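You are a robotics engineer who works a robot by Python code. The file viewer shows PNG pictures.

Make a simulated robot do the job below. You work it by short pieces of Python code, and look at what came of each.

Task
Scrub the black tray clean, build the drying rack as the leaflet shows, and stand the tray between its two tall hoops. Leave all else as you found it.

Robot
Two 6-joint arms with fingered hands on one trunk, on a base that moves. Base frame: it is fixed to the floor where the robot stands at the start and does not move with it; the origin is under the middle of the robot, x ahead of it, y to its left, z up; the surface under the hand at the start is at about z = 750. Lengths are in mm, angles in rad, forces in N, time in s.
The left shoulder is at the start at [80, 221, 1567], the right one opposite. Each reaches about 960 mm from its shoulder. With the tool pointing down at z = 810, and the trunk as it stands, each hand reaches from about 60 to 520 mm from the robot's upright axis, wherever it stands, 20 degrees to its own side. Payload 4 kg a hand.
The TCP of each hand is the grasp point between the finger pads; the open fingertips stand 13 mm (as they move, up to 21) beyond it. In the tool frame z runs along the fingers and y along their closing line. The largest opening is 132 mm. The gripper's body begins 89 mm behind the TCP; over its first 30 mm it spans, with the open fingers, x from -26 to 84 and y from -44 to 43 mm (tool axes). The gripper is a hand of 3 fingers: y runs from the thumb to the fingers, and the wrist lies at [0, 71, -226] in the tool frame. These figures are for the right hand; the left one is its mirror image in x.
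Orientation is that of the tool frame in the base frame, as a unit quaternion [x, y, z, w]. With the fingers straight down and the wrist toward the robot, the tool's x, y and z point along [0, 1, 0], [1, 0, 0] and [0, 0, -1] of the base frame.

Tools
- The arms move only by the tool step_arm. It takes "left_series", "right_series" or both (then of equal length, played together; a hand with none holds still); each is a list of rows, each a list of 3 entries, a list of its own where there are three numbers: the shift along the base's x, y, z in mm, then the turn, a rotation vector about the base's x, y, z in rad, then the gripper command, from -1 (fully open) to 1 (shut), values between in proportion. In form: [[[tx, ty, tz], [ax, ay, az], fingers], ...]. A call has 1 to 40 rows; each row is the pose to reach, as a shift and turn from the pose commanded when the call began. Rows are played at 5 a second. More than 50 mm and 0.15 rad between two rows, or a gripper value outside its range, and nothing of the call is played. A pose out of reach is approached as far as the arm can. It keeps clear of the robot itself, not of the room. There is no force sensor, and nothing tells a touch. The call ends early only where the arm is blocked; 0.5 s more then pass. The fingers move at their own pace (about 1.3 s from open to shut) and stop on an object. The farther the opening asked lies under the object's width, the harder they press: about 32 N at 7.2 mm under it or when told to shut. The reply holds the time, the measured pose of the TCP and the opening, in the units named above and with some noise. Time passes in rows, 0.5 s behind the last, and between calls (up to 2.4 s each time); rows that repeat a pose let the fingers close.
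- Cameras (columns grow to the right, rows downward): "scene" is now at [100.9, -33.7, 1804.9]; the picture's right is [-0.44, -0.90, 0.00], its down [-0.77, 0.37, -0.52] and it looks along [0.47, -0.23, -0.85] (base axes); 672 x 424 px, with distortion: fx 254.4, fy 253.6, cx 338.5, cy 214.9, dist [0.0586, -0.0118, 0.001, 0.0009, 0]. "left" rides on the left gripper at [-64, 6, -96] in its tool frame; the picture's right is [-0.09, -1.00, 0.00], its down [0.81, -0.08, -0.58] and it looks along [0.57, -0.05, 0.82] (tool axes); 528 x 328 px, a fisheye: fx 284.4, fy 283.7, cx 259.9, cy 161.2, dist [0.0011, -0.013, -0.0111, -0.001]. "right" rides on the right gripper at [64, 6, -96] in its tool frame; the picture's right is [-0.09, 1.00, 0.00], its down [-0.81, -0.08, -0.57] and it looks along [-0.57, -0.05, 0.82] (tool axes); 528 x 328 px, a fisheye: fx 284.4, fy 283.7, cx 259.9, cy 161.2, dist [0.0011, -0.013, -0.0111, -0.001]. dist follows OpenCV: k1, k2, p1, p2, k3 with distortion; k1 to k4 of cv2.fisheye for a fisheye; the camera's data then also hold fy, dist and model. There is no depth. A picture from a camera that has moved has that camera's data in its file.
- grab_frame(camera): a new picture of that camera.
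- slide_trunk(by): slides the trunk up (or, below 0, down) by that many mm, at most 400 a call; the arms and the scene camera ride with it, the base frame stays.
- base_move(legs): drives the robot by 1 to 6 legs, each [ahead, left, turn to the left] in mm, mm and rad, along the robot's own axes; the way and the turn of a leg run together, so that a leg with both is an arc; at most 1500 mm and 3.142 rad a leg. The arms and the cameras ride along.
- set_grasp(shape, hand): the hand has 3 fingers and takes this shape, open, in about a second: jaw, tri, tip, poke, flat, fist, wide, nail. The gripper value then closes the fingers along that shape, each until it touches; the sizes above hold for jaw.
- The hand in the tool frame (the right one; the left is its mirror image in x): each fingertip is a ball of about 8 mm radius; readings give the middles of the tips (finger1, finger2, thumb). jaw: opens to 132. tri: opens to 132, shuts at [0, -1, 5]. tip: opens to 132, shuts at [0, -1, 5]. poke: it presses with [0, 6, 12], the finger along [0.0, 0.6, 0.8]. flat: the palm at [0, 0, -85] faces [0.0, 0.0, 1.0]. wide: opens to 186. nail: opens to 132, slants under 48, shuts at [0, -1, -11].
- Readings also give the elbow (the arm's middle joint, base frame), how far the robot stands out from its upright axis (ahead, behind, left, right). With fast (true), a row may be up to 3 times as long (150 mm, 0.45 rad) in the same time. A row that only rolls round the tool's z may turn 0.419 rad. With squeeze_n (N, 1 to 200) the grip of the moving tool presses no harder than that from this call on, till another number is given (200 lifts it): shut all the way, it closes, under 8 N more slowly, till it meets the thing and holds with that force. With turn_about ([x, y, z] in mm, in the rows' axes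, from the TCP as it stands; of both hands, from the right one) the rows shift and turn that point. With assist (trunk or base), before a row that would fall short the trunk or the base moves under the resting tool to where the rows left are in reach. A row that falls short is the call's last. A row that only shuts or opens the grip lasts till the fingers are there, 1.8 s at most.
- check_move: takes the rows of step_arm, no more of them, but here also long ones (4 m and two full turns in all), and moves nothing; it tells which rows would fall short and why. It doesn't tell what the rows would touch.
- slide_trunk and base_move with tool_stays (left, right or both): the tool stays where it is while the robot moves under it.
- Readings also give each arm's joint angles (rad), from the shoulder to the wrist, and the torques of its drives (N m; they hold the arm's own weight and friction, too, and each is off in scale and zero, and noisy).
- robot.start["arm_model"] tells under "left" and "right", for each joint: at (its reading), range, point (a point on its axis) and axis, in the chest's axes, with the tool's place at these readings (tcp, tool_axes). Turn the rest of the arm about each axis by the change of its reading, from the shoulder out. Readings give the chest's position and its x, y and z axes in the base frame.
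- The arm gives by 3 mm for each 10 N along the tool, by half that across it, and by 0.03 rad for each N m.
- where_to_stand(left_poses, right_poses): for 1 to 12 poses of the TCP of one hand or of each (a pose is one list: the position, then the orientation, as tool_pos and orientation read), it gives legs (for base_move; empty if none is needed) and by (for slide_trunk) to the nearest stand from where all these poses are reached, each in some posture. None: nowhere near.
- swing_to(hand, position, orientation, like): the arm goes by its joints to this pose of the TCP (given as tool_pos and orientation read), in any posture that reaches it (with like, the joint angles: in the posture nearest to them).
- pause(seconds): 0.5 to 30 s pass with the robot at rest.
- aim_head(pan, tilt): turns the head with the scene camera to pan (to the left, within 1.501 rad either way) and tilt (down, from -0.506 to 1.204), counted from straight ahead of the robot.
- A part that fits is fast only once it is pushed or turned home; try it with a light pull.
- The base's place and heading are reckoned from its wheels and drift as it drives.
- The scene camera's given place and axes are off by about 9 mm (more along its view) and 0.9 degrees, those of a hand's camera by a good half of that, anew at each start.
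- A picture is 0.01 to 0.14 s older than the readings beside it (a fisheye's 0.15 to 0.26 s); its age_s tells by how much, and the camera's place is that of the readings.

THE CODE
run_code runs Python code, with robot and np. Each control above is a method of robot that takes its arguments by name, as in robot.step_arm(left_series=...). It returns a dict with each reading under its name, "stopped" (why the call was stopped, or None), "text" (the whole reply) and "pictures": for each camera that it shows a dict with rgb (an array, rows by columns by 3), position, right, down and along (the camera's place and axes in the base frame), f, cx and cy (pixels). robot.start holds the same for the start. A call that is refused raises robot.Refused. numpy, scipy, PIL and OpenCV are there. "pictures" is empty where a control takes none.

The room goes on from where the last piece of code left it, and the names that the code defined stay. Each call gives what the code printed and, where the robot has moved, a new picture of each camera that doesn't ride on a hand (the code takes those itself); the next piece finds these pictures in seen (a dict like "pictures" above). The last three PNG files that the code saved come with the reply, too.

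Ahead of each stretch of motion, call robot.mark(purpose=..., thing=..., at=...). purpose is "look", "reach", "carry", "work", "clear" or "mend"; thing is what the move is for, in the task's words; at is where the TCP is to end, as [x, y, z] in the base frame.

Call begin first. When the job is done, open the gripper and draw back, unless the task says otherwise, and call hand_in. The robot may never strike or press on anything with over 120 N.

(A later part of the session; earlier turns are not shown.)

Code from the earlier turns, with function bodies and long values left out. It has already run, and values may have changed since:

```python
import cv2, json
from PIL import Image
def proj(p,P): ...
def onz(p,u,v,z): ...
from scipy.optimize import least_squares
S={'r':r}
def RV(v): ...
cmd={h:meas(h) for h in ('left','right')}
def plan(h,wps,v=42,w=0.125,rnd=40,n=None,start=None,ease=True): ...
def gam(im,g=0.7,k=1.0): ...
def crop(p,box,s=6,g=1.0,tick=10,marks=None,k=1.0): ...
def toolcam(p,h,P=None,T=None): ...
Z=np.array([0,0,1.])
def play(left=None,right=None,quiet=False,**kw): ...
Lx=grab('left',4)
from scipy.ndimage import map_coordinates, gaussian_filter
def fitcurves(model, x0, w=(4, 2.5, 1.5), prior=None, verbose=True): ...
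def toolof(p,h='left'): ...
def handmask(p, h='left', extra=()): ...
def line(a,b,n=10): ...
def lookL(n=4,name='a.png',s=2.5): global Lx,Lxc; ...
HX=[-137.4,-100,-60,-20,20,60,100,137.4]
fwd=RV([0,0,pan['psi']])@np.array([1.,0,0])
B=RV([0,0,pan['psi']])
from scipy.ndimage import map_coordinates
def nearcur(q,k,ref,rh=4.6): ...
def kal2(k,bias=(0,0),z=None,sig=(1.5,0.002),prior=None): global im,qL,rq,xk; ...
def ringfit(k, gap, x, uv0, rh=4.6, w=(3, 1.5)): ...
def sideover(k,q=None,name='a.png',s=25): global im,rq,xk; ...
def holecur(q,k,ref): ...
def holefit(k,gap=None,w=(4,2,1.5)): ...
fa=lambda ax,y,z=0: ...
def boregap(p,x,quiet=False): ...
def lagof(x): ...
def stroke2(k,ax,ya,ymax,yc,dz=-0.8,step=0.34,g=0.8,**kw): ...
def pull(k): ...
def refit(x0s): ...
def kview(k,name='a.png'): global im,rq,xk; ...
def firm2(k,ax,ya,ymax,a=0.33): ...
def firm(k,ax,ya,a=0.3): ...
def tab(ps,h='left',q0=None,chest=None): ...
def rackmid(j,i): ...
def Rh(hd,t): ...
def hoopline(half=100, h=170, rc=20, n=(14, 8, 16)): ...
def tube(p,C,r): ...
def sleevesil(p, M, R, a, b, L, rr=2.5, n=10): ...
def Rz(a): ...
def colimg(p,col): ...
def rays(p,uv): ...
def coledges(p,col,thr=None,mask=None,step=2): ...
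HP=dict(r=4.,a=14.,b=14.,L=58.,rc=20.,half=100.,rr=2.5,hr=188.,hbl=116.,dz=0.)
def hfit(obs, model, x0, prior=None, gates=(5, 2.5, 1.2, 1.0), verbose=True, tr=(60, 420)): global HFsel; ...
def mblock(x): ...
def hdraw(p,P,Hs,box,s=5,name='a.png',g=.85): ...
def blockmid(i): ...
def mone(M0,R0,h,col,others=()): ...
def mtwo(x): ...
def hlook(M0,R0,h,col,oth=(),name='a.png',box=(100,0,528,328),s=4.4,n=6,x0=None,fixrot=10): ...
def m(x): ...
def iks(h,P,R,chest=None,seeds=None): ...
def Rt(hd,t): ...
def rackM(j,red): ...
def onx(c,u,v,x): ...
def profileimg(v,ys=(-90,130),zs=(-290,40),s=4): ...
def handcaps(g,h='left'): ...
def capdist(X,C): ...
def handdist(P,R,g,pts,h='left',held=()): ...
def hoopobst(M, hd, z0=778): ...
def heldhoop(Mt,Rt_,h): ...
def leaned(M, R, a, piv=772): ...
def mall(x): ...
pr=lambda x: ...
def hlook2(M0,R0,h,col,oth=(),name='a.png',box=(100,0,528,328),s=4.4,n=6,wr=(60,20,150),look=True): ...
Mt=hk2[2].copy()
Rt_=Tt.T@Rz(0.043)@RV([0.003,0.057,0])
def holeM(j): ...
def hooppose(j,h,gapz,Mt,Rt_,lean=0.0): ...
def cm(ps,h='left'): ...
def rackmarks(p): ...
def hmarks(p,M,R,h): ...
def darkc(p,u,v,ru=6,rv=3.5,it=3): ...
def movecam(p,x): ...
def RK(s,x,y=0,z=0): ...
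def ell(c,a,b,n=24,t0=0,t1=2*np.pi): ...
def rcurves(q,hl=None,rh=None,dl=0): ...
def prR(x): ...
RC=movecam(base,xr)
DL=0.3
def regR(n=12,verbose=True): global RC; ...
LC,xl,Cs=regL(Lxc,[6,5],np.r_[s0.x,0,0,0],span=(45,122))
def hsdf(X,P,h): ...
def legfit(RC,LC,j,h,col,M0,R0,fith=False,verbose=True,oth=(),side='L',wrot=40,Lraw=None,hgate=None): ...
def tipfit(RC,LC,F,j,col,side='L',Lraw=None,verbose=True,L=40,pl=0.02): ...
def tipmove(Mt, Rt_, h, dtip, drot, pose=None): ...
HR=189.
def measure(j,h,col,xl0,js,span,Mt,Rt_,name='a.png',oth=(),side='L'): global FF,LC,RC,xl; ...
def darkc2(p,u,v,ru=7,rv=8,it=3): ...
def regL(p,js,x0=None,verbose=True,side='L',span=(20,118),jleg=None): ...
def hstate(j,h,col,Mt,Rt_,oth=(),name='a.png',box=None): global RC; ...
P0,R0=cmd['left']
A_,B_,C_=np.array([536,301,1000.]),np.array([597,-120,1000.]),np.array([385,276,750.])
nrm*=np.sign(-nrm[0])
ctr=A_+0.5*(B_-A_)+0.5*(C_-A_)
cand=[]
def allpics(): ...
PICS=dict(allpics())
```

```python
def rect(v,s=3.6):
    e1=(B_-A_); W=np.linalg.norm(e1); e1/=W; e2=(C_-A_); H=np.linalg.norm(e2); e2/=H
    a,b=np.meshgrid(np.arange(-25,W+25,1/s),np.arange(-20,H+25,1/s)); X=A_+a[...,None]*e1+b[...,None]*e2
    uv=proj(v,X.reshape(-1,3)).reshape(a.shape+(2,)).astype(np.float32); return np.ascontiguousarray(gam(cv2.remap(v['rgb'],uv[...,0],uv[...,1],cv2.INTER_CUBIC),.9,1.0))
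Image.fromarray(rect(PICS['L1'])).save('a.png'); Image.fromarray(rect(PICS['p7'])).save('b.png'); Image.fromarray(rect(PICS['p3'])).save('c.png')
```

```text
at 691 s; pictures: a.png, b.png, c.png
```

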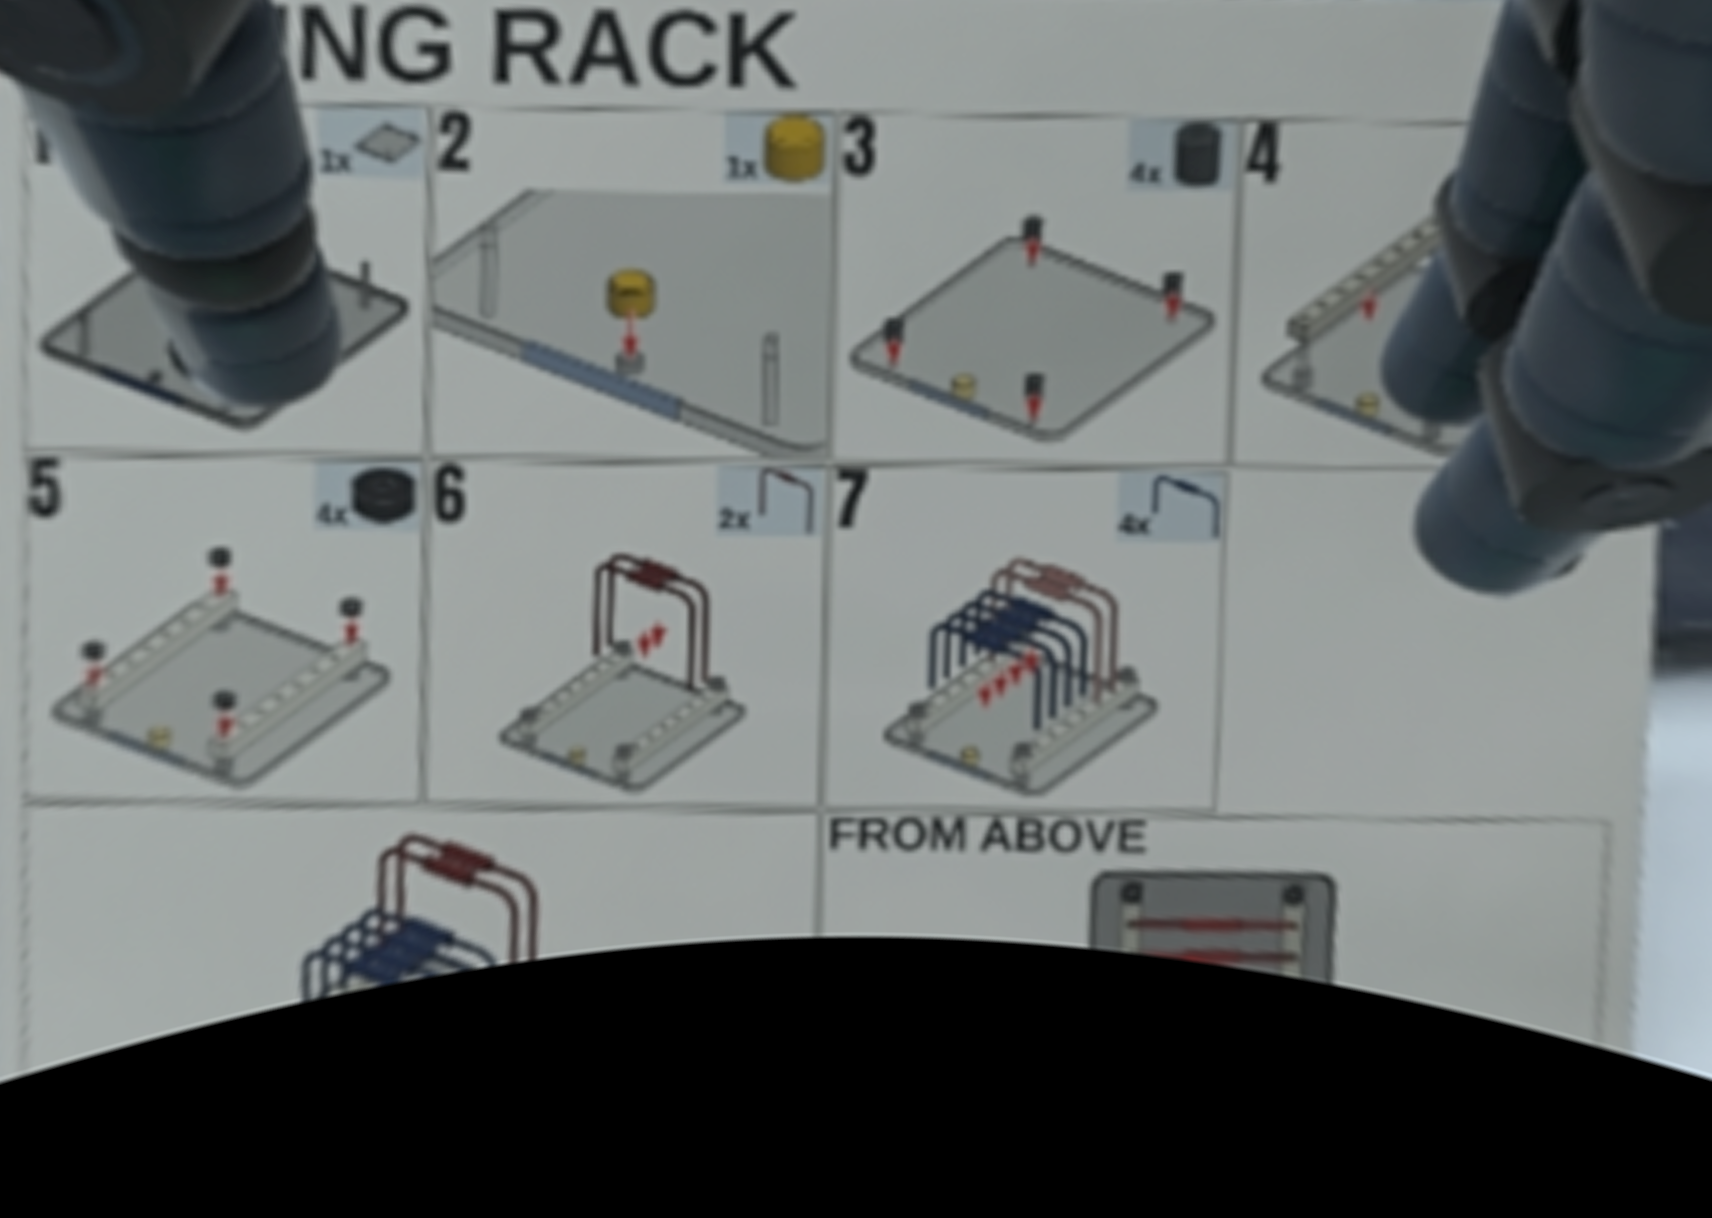

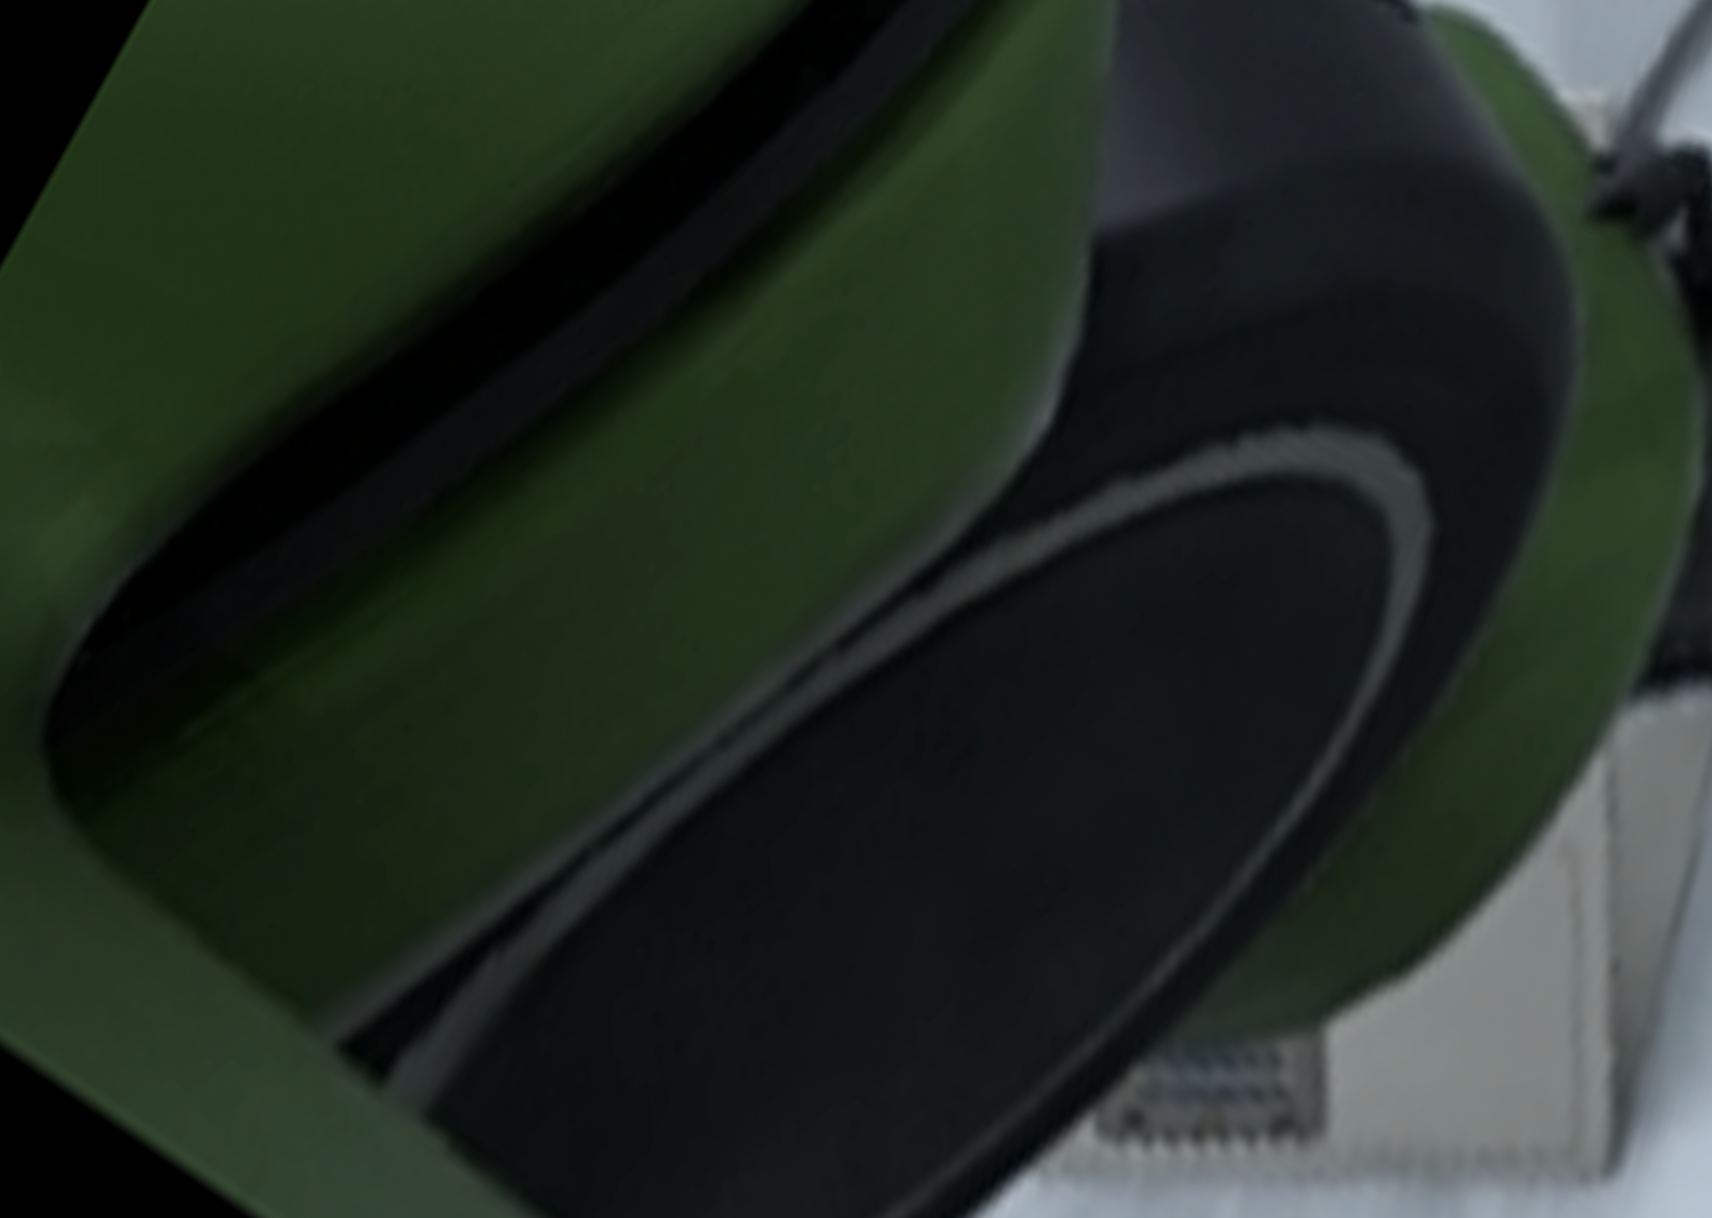

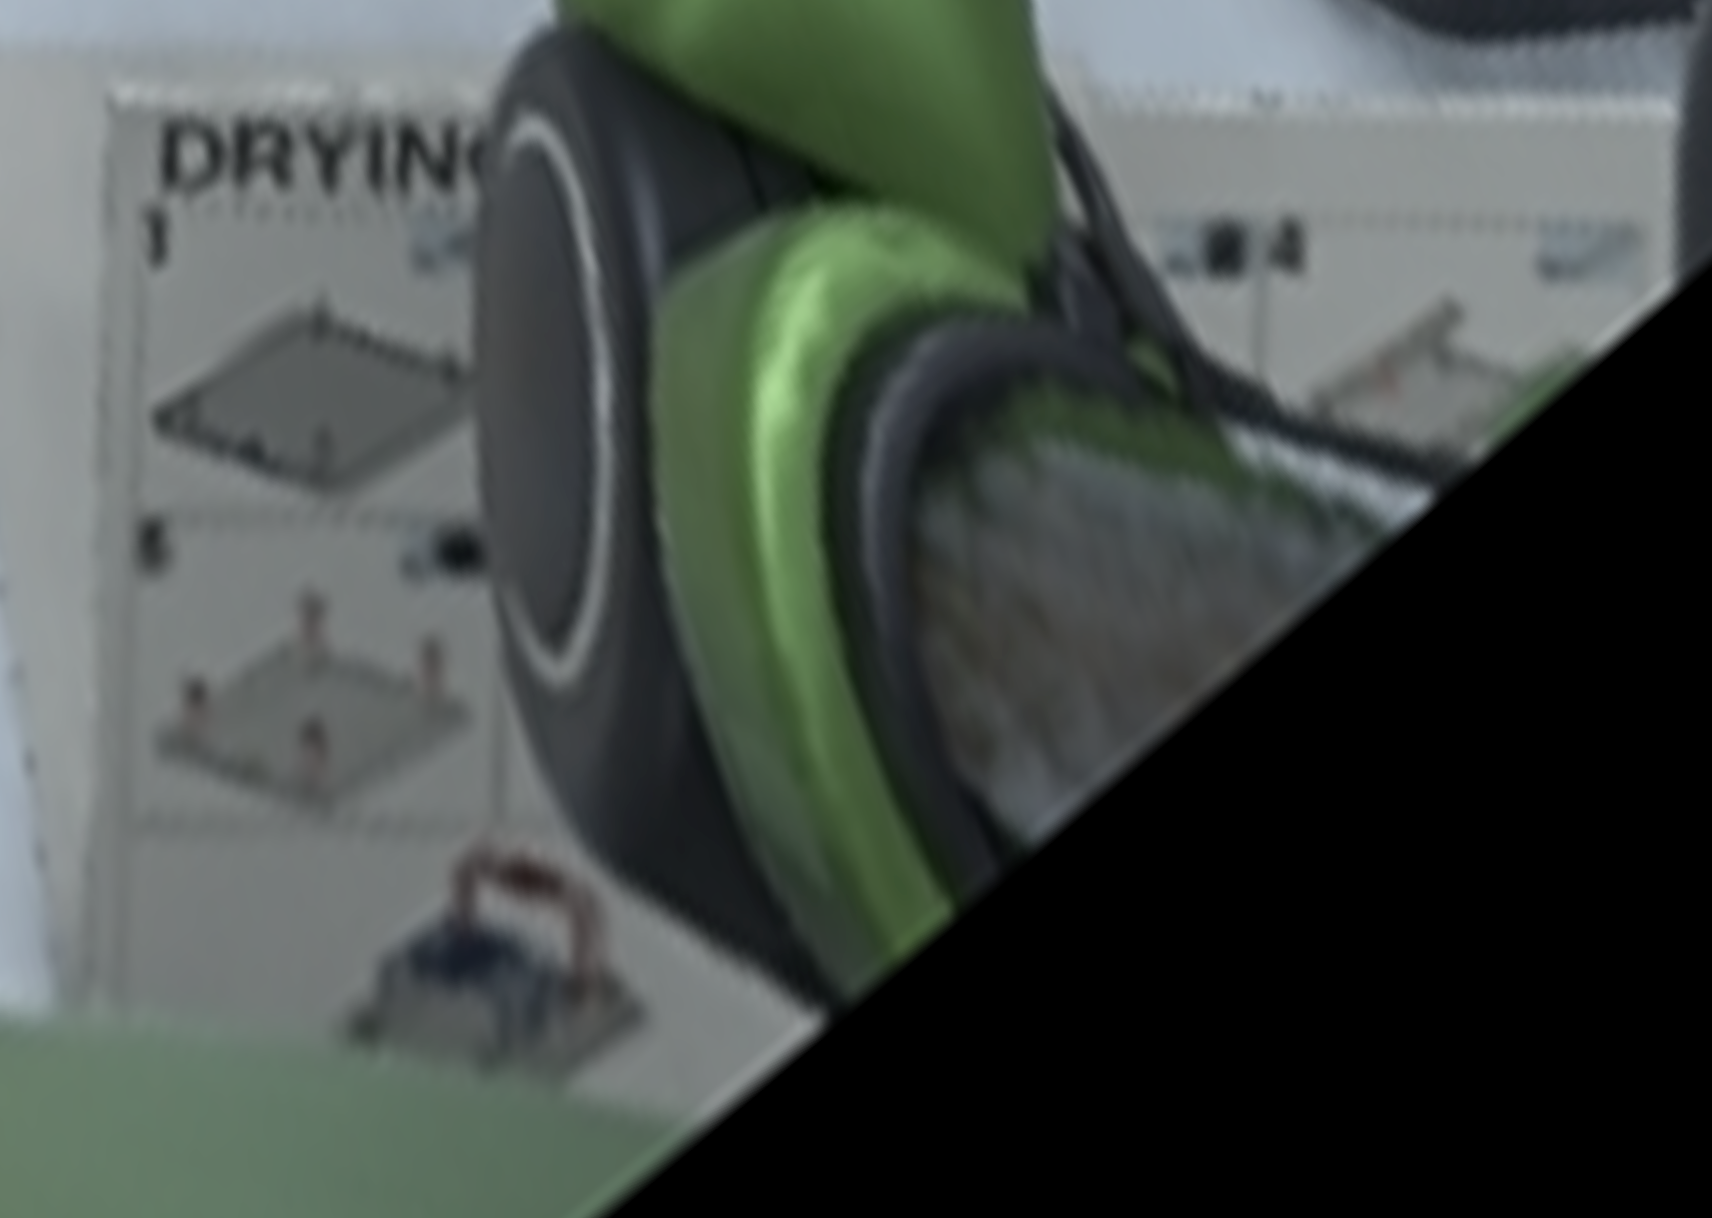

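```python
def ingrip(Mt,Rt_,h,col,verbose=True):
    c=toolcam(Lx,'left',np.zeros(3),np.eye(3)); e=coledges(c,col,mask=handmask(Lx)); 
    x=hfit([(c,e,col)],lambda x:(HP,[(Mt+x[:3],Rt_@RV(x[3:6]),(h,-0.1),col)]),np.zeros(6),prior=lambda x:np.r_[x[:3]*.1,x[3:6]*np.array([30,10,100])],gates=(5,3,1.5,1.0),verbose=verbose)
    print('sleeve in tool',Mt+x[:3],'rot',np.round(x[3:],4).tolist(),S['r']['left_fingertips']); return Mt+x[:3],Rt_@RV(x[3:6])
_=ingrip(Mt,Rt_,HR,'r')
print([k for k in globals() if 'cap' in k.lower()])
```

```text
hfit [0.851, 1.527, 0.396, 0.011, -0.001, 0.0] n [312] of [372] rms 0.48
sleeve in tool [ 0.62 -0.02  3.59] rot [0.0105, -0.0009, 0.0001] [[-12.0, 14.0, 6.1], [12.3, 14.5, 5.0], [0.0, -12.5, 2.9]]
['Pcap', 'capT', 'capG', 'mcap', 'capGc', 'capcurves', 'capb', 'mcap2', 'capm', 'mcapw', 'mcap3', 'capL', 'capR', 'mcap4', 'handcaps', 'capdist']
at 691 s; pictures: none, as the robot has not moved
```

```python
Mt,Rt_=_
P0,R0=cmd['left']
robot.mark(purpose='mend',thing='first red hoop',at=list(np.round(P0+Z*18)))
play(left=[(P0+Z*d,R0,1.0) for d in (4,9,14,18)],squeeze_n=14)
T1=measure(6,HR,'r',xl,[5],(45,122),Mt,Rt_)
```

```text
left t 692.6 pos [921.5  96.9 997.3] err [-2.54  0.95 -0.12] rot [-0.001, 0.0, 0.009] gap 12.8 q [-0.3  -0.37  0.    1.62 -0.6  -0.52  0.82] tq [ 0.16  1.42  0.55  5.77 -0.33  0.58 -0.06]
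cam-cmd [-0.23  2.22 -1.53] [[-12.5, 14.8, 5.8], [12.3, 14.5, 5.0], [0.0, -13.6, 2.8]] 12.8
fit [7.518, -5.083, 0.006, -0.0, -0.001, -0.001] rms 0.27
holes res [0.05, -0.02]
hfit [-4.647, 0.681, 1.239, -0.01, 0.066, -0.014, 189.008, -0.673, -0.201, 0.011, 0.009, 0.015, 0.0, 0.0, 0.0] n [422, 329] of [431, 384] rms 0.39
tips (fwd,lat,up) L [-14.49   0.45   4.41] R [-12.96   0.22   5.43] roll,lean,yaw [-0.0053, 0.077, 0.006]
hfit [-0.269, -1.115, 0.718, 0.012, -0.004, -0.289, -0.226] n [155, 71] of [157, 75] rms 0.35
local tips (fwd,lat,up) L [-14.76  -0.67   5.13] R [-14.13  -0.9    3.85]
at 693 s; pictures: scene, a.png
```

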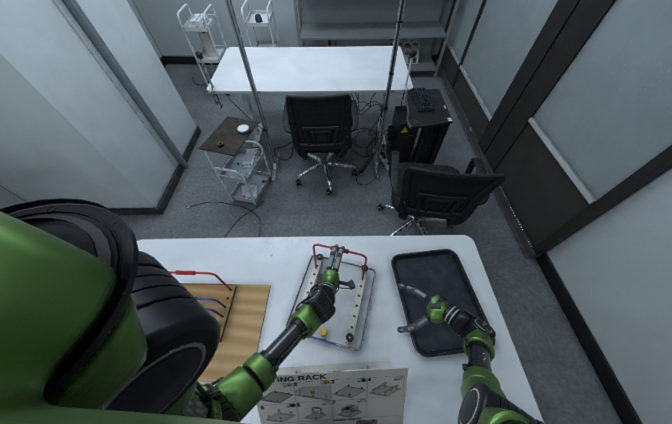

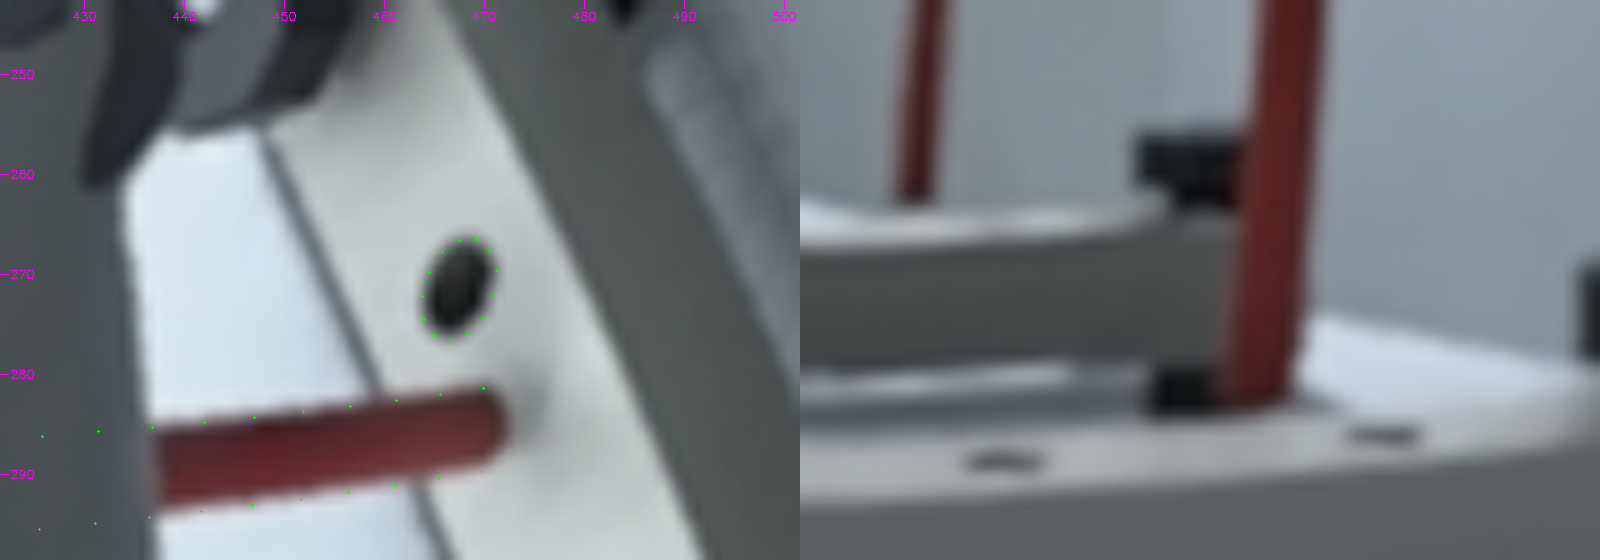

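```python
Mt,Rt_=ingrip(Mt,Rt_@RV([0,0.07,0]),HR,'r')
Pn,Rn=tipmove(Mt,Rt_,HR,[14.3,0.3,0.3],[0.0,-0.077,-0.004])
print(Pn-cmd['left'][0])
play(left=plan('left',[(Pn,Rn,1.0)],v=5,w=0.03))
T1=measure(6,HR,'r',xl,[5],(45,122),Mt,Rt_)
```

```text
hfit [-0.097, 0.077, 0.431, -0.002, 0.004, 0.009] n [328] of [384] rms 0.5
sleeve in tool [0.52 0.05 4.02] rot [-0.0023, 0.0043, 0.0092] [[-12.5, 14.8, 5.8], [12.3, 14.5, 5.0], [0.0, -13.6, 2.8]]
[-0.17  0.32  0.67]
left t 693.7 pos [922.3  96.6 998.6] err [-1.57  0.33  0.5 ] rot [-0.001, 0.003, 0.005] gap 12.4 q [-0.31 -0.37  0.    1.57 -0.79 -0.43  0.99] tq [ 0.22  2.    0.54  5.27 -0.5   0.61 -0.02]
cam-cmd [-0.65  1.26 -0.93] [[-12.5, 14.8, 5.8], [12.4, 15.1, 6.0], [-0.2, -11.1, 2.6]] 12.4
fit [6.506, -3.007, 1.559, 0.001, -0.0, -0.003] rms 0.25
holes res [0.02, -0.01]
hfit [-0.015, -0.315, 0.821, 0.004, 0.017, -0.003, 188.994, -0.849, -0.186, 0.005, 0.001, -0.015, 0.0, 0.0, 0.0] n [387, 309] of [525, 378] rms 0.39
tips (fwd,lat,up) L [-2.8   3.34  7.87] R [0.82 3.14 6.58] roll,lean,yaw [0.0062, 0.0276, 0.0167]
hfit [-0.109, -0.055, 0.019, 0.007, 0.001, -0.735, -0.185] n [103, 68] of [105, 73] rms 0.17
local tips (fwd,lat,up) L [-2.91  3.29  7.89] R [0.87 3.1  5.12]
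at 694 s; pictures: scene, a.png
```

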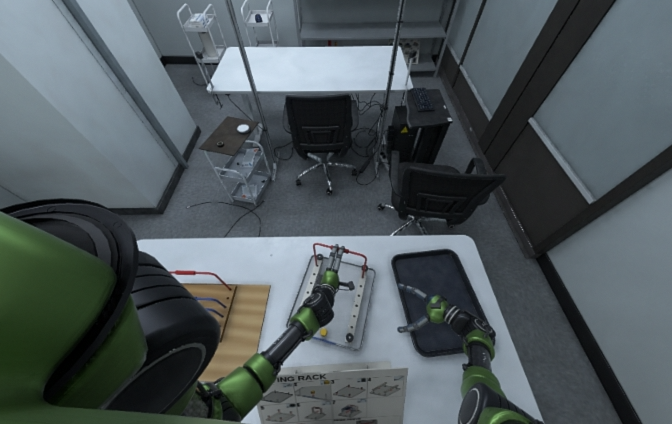

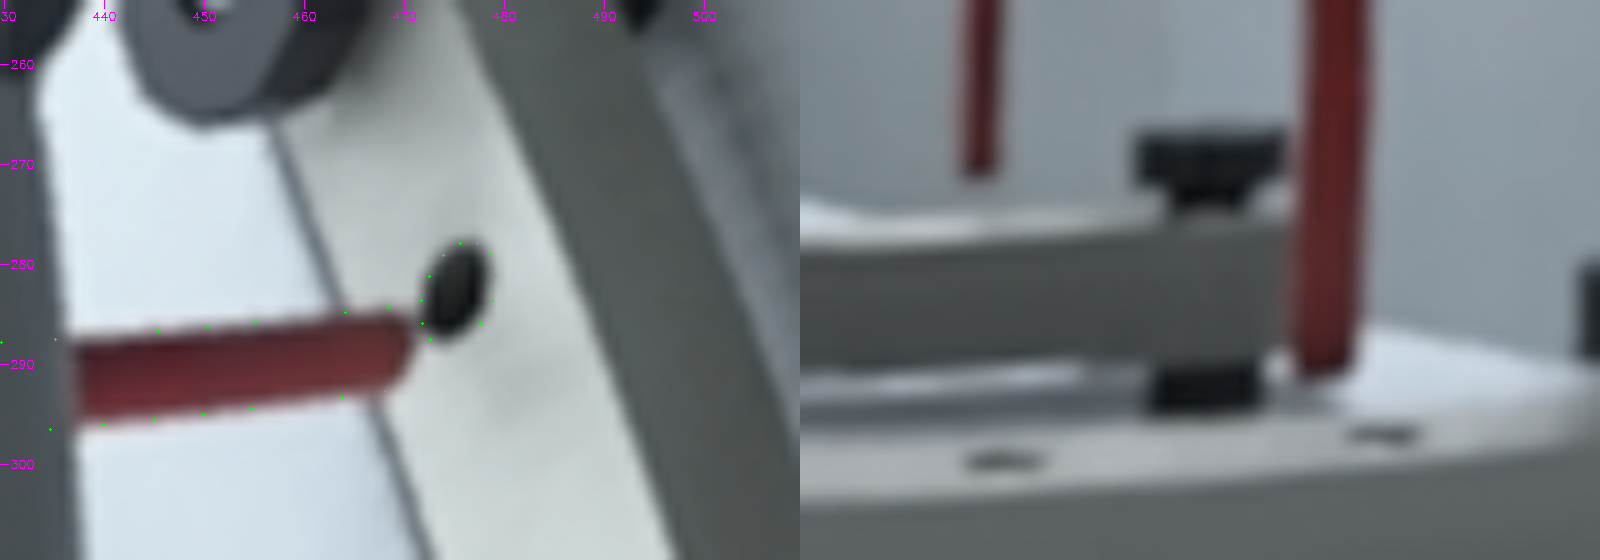

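```python
def legstart(RC,M,R,h,col,oth=()):
    # coarse search of lean and yaw on the colour picture
    c=gaussian_filter(colimg(RC,col),0.7); c=np.clip(c-(0.03 if col=='r' else 0.06),0,0.25); best=(-1,)
    L=np.vstack([line(np.array([0,100*s,-h+3.]),np.array([0,100*s,-30.]),25) for s in (1,-1)])
    for df in np.arange(-6,6.1,1.5):
      for a in np.arange(-0.1,0.101,0.008):
        for y in np.arange(-0.04,0.041,0.01):
            Rn=R@RV([0,a,y]); Mn=M+fwd*df; uv=proj(RC,Mn+L@Rn.T); v=map_coordinates(c,[uv[:,1],uv[:,0]],order=1).sum()-0.01*abs(df)
            if v>best[0]: best=(v,Mn,Rn,df,a,y)
    return best[1],best[2]
def measure(j,h,col,xl0,js,span,Mt,Rt_,name='a.png',oth=(),side='L',look=True):
    global RC,LC,xl,FF
    if look: lookL(8,None); RC=regR(12,verbose=False)
    LC,xl,Cs=regL(Lxc,js,xl0,span=span,side=side); Pt,Tt=toolof(LC)
    M0,R0=legstart(RC,Pt+Tt@Mt,Tt@Rt_,h,col)
    FF=legfit(RC,LC,j,h,col,M0,R0,oth=oth,side=side); T=tipfit(RC,LC,FF,j,col,side=side)
    u,v=proj(LC,RK(side,HX[j]))[0]; v=min(v,300); a=crop(LC,(min(u-45,448),v-28,min(u+35,528),v+28),10,.85,10,hmarks(LC,FF[5][0],FF[5][1],h)+rackmarks(LC))
    u=proj(RC,np.array([RK('L',HX[j]),RK('R',HX[j])]))[:,0].mean(); b=crop(RC,(u-40,40,u+40,96),10,.85,0,hmarks(RC,FF[0],FF[1],h))[::-1,::-1]
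    if name: Image.fromarray(np.hstack([cv2.resize(a,(800,560)),cv2.resize(np.ascontiguousarray(b),(800,560))])).save(name)
    return T
T1=measure(6,HR,'r',xl,[5],(45,122),Mt,Rt_)
Mt,Rt_=ingrip(Mt,Rt_,HR,'r')
```

```text
cam-cmd [-0.65  1.26 -0.93] [[-12.5, 14.8, 5.8], [12.4, 15.1, 6.0], [-0.2, -11.1, 2.6]] 12.4
fit [6.481, -3.069, 1.613, 0.001, -0.0, -0.003] rms 0.25
holes res [0.01, -0.01]
hfit [-0.429, -0.606, 0.933, 0.003, -0.003, -0.005, 189.017, -0.5, -0.242, 0.006, 0.0, 0.009, 0.0, 0.0, 0.0] n [589, 309] of [601, 378] rms 0.35
tips (fwd,lat,up) L [-2.91  2.88  7.9 ] R [-5.69  2.67  6.84] roll,lean,yaw [0.0055, 0.0274, -0.0153]
hfit [0.024, 0.377, 0.089, 0.002, 0.0, -0.402, -0.182] n [148, 68] of [150, 73] rms 0.19
local tips (fwd,lat,up) L [-2.88  3.25  7.99] R [-5.61  3.04  6.6 ]
hfit [-0.758, 0.337, 0.058, 0.008, 0.02, -0.01] n [314] of [378] rms 0.54
sleeve in tool [-0.23  0.39  4.08] rot [0.0082, 0.0197, -0.0102] [[-12.5, 14.8, 5.8], [12.4, 15.1, 6.0], [-0.2, -11.1, 2.6]]
at 694 s; pictures: a.png
```

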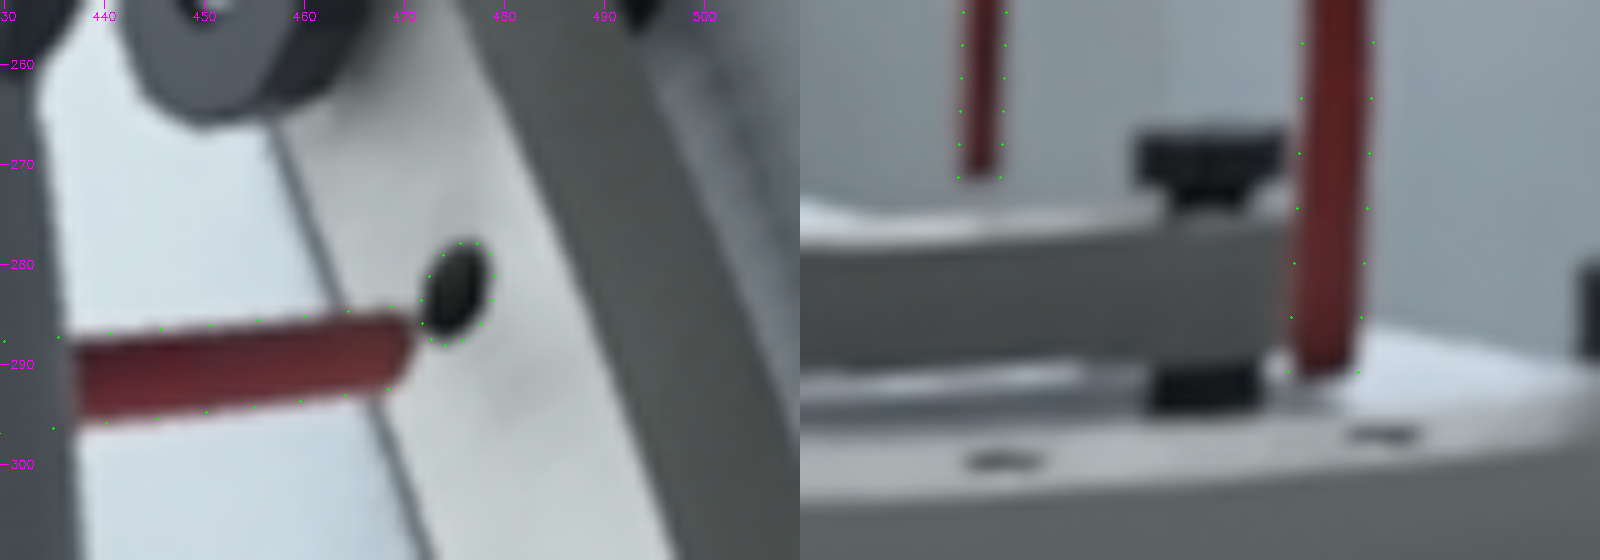

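```python
def corr_(T,gap,lean=0.0,gain=1.0,roll=True):
    mid=0.5*(T['L']+T['R']); yaw=(T['L'][0]-T['R'][0])/200; ro=-(T['L'][2]-T['R'][2])/200 if roll else 0
    return np.array([-mid[0]*gain,-mid[1]*gain,gap-mid[2]]),np.array([ro*gain,lean,yaw*gain])
dt,dr=corr_(T1,3.5,-0.022); print(dt,dr*1000)
Pn,Rn=tipmove(Mt,Rt_,HR,dt,dr)
robot.mark(purpose='carry',thing='first red hoop',at=list(np.round(Pn-Z*22)))
play(left=plan('left',[(Pn,Rn,1.0)],v=3,w=0.02))
T1=measure(6,HR,'r',xl,[5],(45,122),Mt,Rt_)
```

```text
[ 4.24 -3.15 -3.79] [ -6.98 -22.    13.63]
left t 694.9 pos [923.5  96.2 993.4] err [-0.13  1.77 -0.9 ] rot [-0.003, 0.0, 0.007] gap 13.0 q [-0.33 -0.35  0.    1.53 -0.91 -0.43  1.15] tq [-0.46  1.61  0.52  5.64 -0.56  0.44 -0.02]
cam-cmd [-2.    0.81 -1.55] [[-12.5, 14.8, 5.8], [11.1, 15.9, 5.8], [0.6, -10.3, 2.6]] 13.0
fit [5.905, -3.437, 3.642, 0.001, -0.0, -0.003] rms 0.74
holes res [-1.34, 0.02]
hfit [-0.946, -0.933, 0.103, -0.003, -0.0, -0.003, 189.034, -0.451, -0.131, -0.006, -0.007, 0.03, 0.0, 0.0, 0.0] n [602, 309] of [612, 377] rms 0.35
tips (fwd,lat,up) L [-9.49 -2.79  4.53] R [-8.78 -3.02  5.  ] roll,lean,yaw [-0.0024, 0.0502, 0.002]
hfit [1.03, 7.613, -9.973, -0.002, 0.005, -0.242, -0.097] n [152, 45] of [155, 54] rms 0.34
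local tips (fwd,lat,up) L [-8.46  4.83 -5.44] R [-6.71  4.6  -4.68]
at 695 s; pictures: scene, a.png
```

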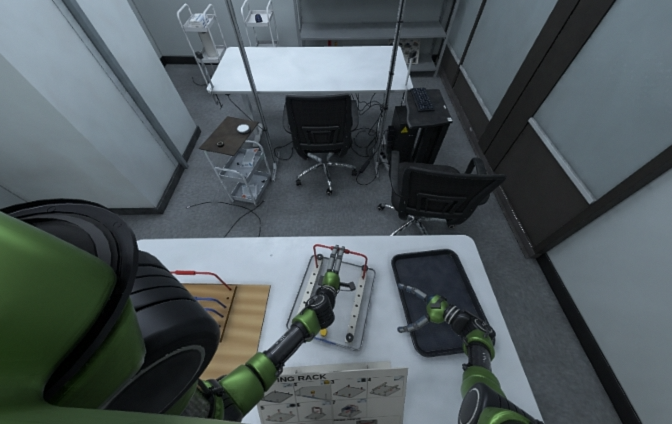

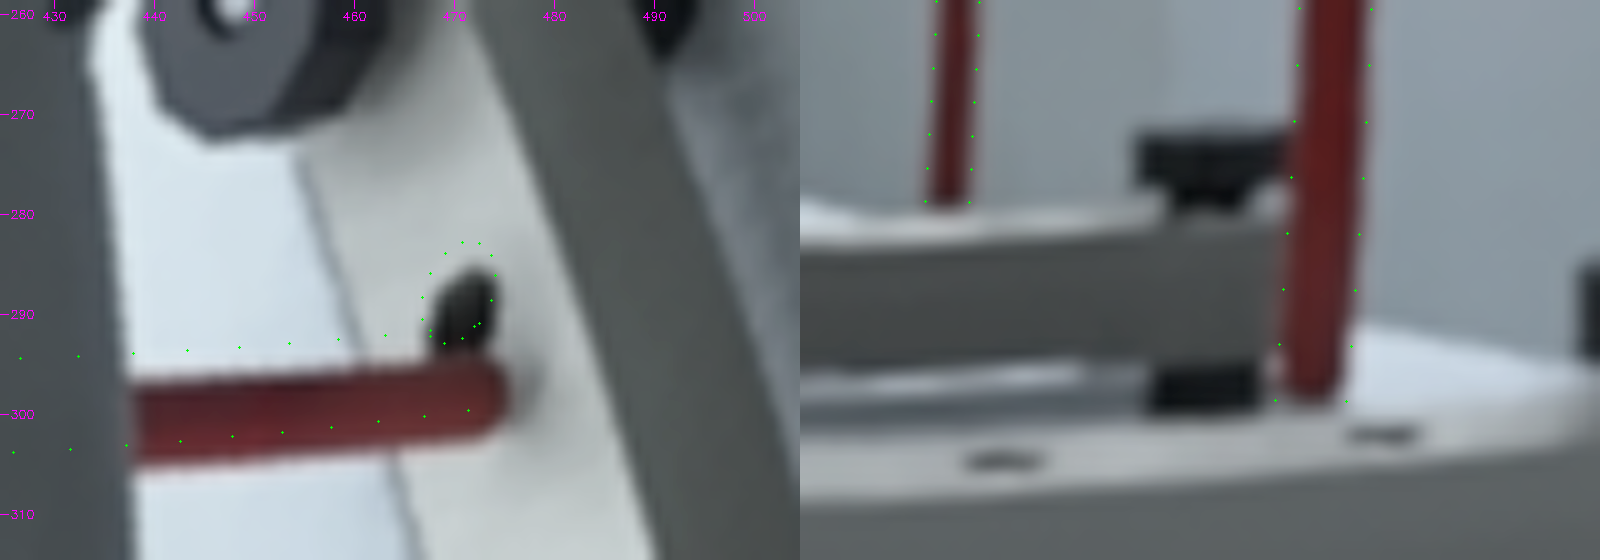

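```python
P0,R0=cmd['left']
robot.mark(purpose='mend',thing='first red hoop',at=list(np.round(P0+Z*4)))
play(left=[(P0+Z*4,R0,1.0),(P0+Z*4,R0,1.0)],squeeze_n=30)
lookL(8,None); RC=regR(12,verbose=False)
Mt,Rt_=ingrip(Mt,Rt_,HR,'r')
Image.fromarray(np.hstack([crop(Lx,(400,200,528,328),6,.85,10),np.ascontiguousarray(crop(RC,(100,40,228,168),6,.85,0)[::-1,::-1])])).save('a.png')
```

```text
left t 695.7 pos [922.7  96.  998.1] err [-0.93  1.57 -0.2 ] rot [-0.003, 0.0, 0.005] gap 13.0 q [-0.33 -0.36  0.    1.54 -0.89 -0.43  1.12] tq [ 0.19  1.53  0.57  5.6  -0.38  0.43 -0.07]
cam-cmd [ 0.    2.7  -1.69] [[-12.1, 16.0, 5.7], [11.1, 15.9, 5.8], [0.2, -9.6, 0.3]] 13.0
hfit [0.263, 1.52, -0.87, -0.011, 0.11, 0.005] n [330] of [379] rms 0.43
sleeve in tool [0.03 1.91 3.21] rot [-0.0105, 0.1096, 0.0046] [[-12.1, 16.0, 5.7], [11.1, 15.9, 5.8], [0.2, -9.6, 0.3]]
at 696 s; pictures: scene, a.png
```

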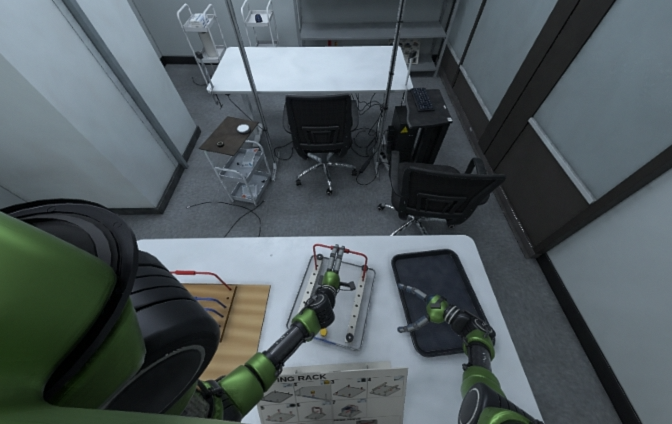

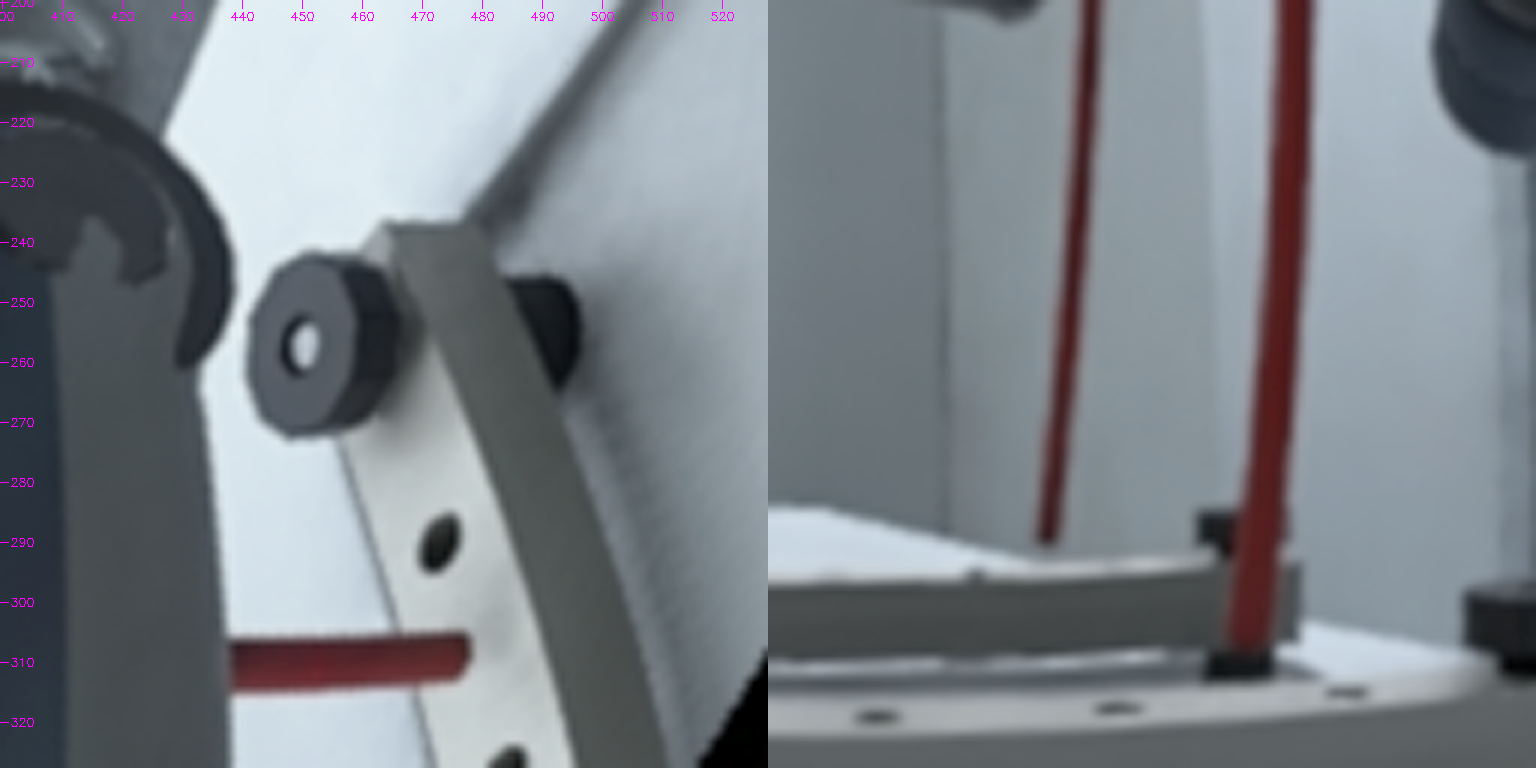

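```python
def brightc(p,u,v,r=4.5,it=3):
    g=p['rgb'].astype(float).mean(2)
    for _ in range(it):
        U,V=np.meshgrid(np.arange(int(u-r-1),int(u+r+3)),np.arange(int(v-r-1),int(v+r+3))); ok=(U>=0)&(V>=0)&(U<g.shape[1])&(V<g.shape[0]); U=U[ok]; V=V[ok]
        k=np.hypot(U-u,V-v)<=r; hi=g[V[k],U[k]].max(); lo=np.percentile(g[V[k],U[k]],20); w=np.clip(g[V,U]-lo-0.4*(hi-lo),0,0.35*(hi-lo))*k; u,v=(w*U).sum()/w.sum(),(w*V).sum()/w.sum()
    return np.array([u,v]),hi-lo
LC,xl,Cs=regL(Lxc,[6],xl,span=(60,122))
uv,_c=brightc(LC,*proj(LC,RK('L',137.4,0,13))[0]); KD={'BL':onz(LC,*uv,803.7+13)}; print(uv,B.T@(KD['BL']-RK('L',137.4)))
def regL(p,js,x0=None,verbose=True,side='L',span=(20,118),knob=None):
    x=np.zeros(6) if x0 is None else np.array(x0,float); c=movecam(p,x); d=DL if side=='L' else 0; sg=-1 if side=='L' else 1
    colm=cv2.dilate(cv2.morphologyEx(((colimg(p,'r')>0.07)|(colimg(p,'b')>0.115)).astype(np.uint8),cv2.MORPH_OPEN,np.ones((3,3),np.uint8)),np.ones((3,3),np.uint8))>0; hm=handmask(Lx)
    pts=[]; used=[]
    for j in js:
        X=RK(side,HX[j]+d); uv=proj(c,ell(X,4.6,5.6))
        if uv[:,1].max()>325 or uv[:,0].max()>524 or uv.min()<3: continue
        i=np.round(uv).astype(int)
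        if colm[i[:,1],i[:,0]].any() or hm[i[:,1],i[:,0]].all(): continue
        pts.append((X,darkc2(p,*proj(c,X)[0],6.5,8)[0])); used.append(j)
    if side=='L' and 6 in js:
        uv=proj(c,KD['BL'])[0]
        if uv[0]>444 and uv[1]<320:
            b,ct=brightc(p,*uv)
            if ct>60: pts.append((KD['BL'],b)); used.append('knob')
    pr=lambda x:np.r_[np.concatenate([(proj(movecam(p,x),X)[0]-h)*4 for X,h in pts]+[np.zeros(0)]),(x[:3]-(0 if x0 is None else x0[:3]))/3,x[3:]/0.006]
    x=least_squares(pr,x,loss='soft_l1').x
    Cs=[line(RK(side,span[0],sg*12.95),RK(side,span[1],sg*12.95),30),line(RK(side,span[0],sg*12.95,-23.13),RK(side,span[1],sg*12.95,-23.13),20),line(RK(side,span[0],-sg*12.95),RK(side,span[1]-35,-sg*12.95),20)]
    Cs=[C[(lambda uv:(uv[:,1]<325)&(uv[:,0]<522)&(np.hypot(uv[:,0]-260,uv[:,1]-161)<298))(proj(movecam(p,x),C))] for C in Cs]; Cs=[C for C in Cs if len(C)>3]
    x=fitcurves(lambda x:[(movecam(p,x),C) for C in Cs],x,w=(2,1.2),prior=pr,verbose=verbose)
    if verbose: print('points',used,'res',np.round(pr(x)[:2*len(pts)]/4,2).tolist())
    return movecam(p,x),x,Cs
T1=measure(6,HR,'r',xl,[6,5],(60,122),Mt,Rt_,look=False)
dt,dr=corr_(T1,6,-FF[3][1]); Pn,Rn=tipmove(Mt,Rt_,HR,dt,dr); print(dt,dr*1000,Pn-cmd['left'][0])
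ps=plan('left',[(Pn,Rn,1.0),(Pn-Z*40,Rn,1.0)],v=10,w=0.04); tab(ps)
```

```text
fit [7.919, -4.977, 0.919, -0.0, -0.0, -0.002] rms 0.34
holes res [0.03, -0.02]
[450.57 257.18] [ 0.43  0.61 12.99]
fit [8.153, -5.203, 1.026, 0.0, 0.0, -0.001] rms 0.18
points [6, 'knob'] res [0.04, -0.02, 0.01, 0.0]
hfit [0.093, -1.258, 0.359, 0.002, 0.007, -0.006, 189.045, -0.438, -0.18, 0.004, 0.013, 0.019, 0.0, 0.0, 0.0] n [598, 328] of [612, 379] rms 0.38
tips (fwd,lat,up) L [-20.26  -3.01   7.4 ] R [-18.79  -3.24   9.33] roll,lean,yaw [-0.0099, 0.1034, 0.0053]
hfit [-0.242, -1.056, 1.012, 0.005, -0.001, -0.284, -0.183] n [153, 82] of [157, 86] rms 0.35
local tips (fwd,lat,up) L [-20.5   -4.07   8.42] R [-19.26  -4.3    9.33]
[19.88  4.18 -2.87] [   4.58 -103.44   -6.18] [ 1.24  3.09 -1.92]
1 [924  95 998] 4.34 [-0.32 -0.35  1.52 -0.94 -0.41  1.16] 56
2 [924  96 997] 4.4 [-0.32 -0.34  1.49 -1.08 -0.38  1.29] 51
3 [925  97 993] 4.43 [-0.32 -0.33  1.43 -1.26 -0.35  1.47] 44
4 [925  97 984] 4.44 [-0.31 -0.31  1.38 -1.4  -0.34  1.61] 38
5 [925  98 975] 4.44 [-0.31 -0.29  1.34 -1.48 -0.34  1.7 ] 34
6 [925  98 967] 4.44 [-0.31 -0.28  1.29 -1.56 -0.34  1.78] 30
7 [925  98 959] 4.44 [-0.31 -0.26  1.26 -1.63 -0.34  1.85] 27
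8 [925  98 956] 4.44 [-0.31 -0.26  1.24 -1.66 -0.34  1.88] 26
at 696 s; pictures: a.png
```

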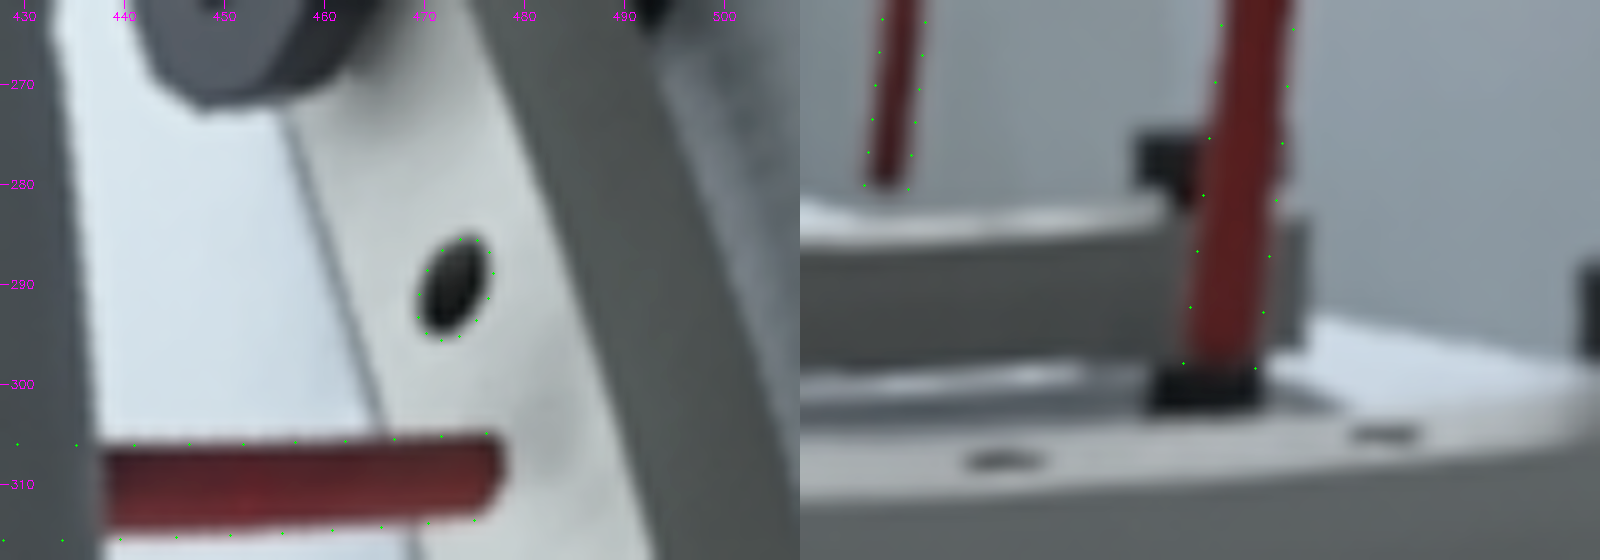

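```python
dt,dr=corr_(T1,5.5,-0.088); dt[1]=3.3; Pn,Rn=tipmove(Mt,Rt_,HR,dt,dr)
robot.mark(purpose='carry',thing='first red hoop',at=list(np.round(Pn-Z*24)))
play(left=plan('left',[(Pn,Rn,1.0)],v=4,w=0.03))
T1=measure(6,HR,'r',xl,[6,5],(60,122),Mt,Rt_)
```

```text
left t 697.3 pos [926.1  97.6 994.7] err [-1.43  1.5  -1.16] rot [0.001, 0.001, 0.003] gap 13.0 q [-0.32 -0.33  0.    1.45 -1.24 -0.36  1.45] tq [-0.45  2.43  0.59  5.09 -0.52  0.12 -0.02]
cam-cmd [-0.08  1.44 -0.92] [[-12.1, 16.0, 5.7], [11.1, 15.9, 5.8], [0.2, -9.6, 0.3]] 13.0
fit [7.481, -3.802, 0.726, 0.001, 0.001, 0.0] rms 0.19
points ['knob'] res [0.02, -0.0]
hfit [0.294, 1.85, 1.461, -0.015, -0.0, -0.005, 189.049, -0.446, -0.187, 0.018, 0.005, 0.01, 0.0, 0.0, 0.0] n [583, 323] of [595, 378] rms 0.41
tips (fwd,lat,up) L [-0.92  0.64  4.78] R [-0.96  0.44  8.81] roll,lean,yaw [-0.0202, 0.0237, -0.0019]
hfit [-0.055, -0.729, -1.461, -0.001, -0.002, -0.346, -0.181] n [152, 83] of [152, 88] rms 0.27
local tips (fwd,lat,up) L [-0.97 -0.09  3.32] R [-1.34 -0.28  7.58]
at 697 s; pictures: scene, a.png
```

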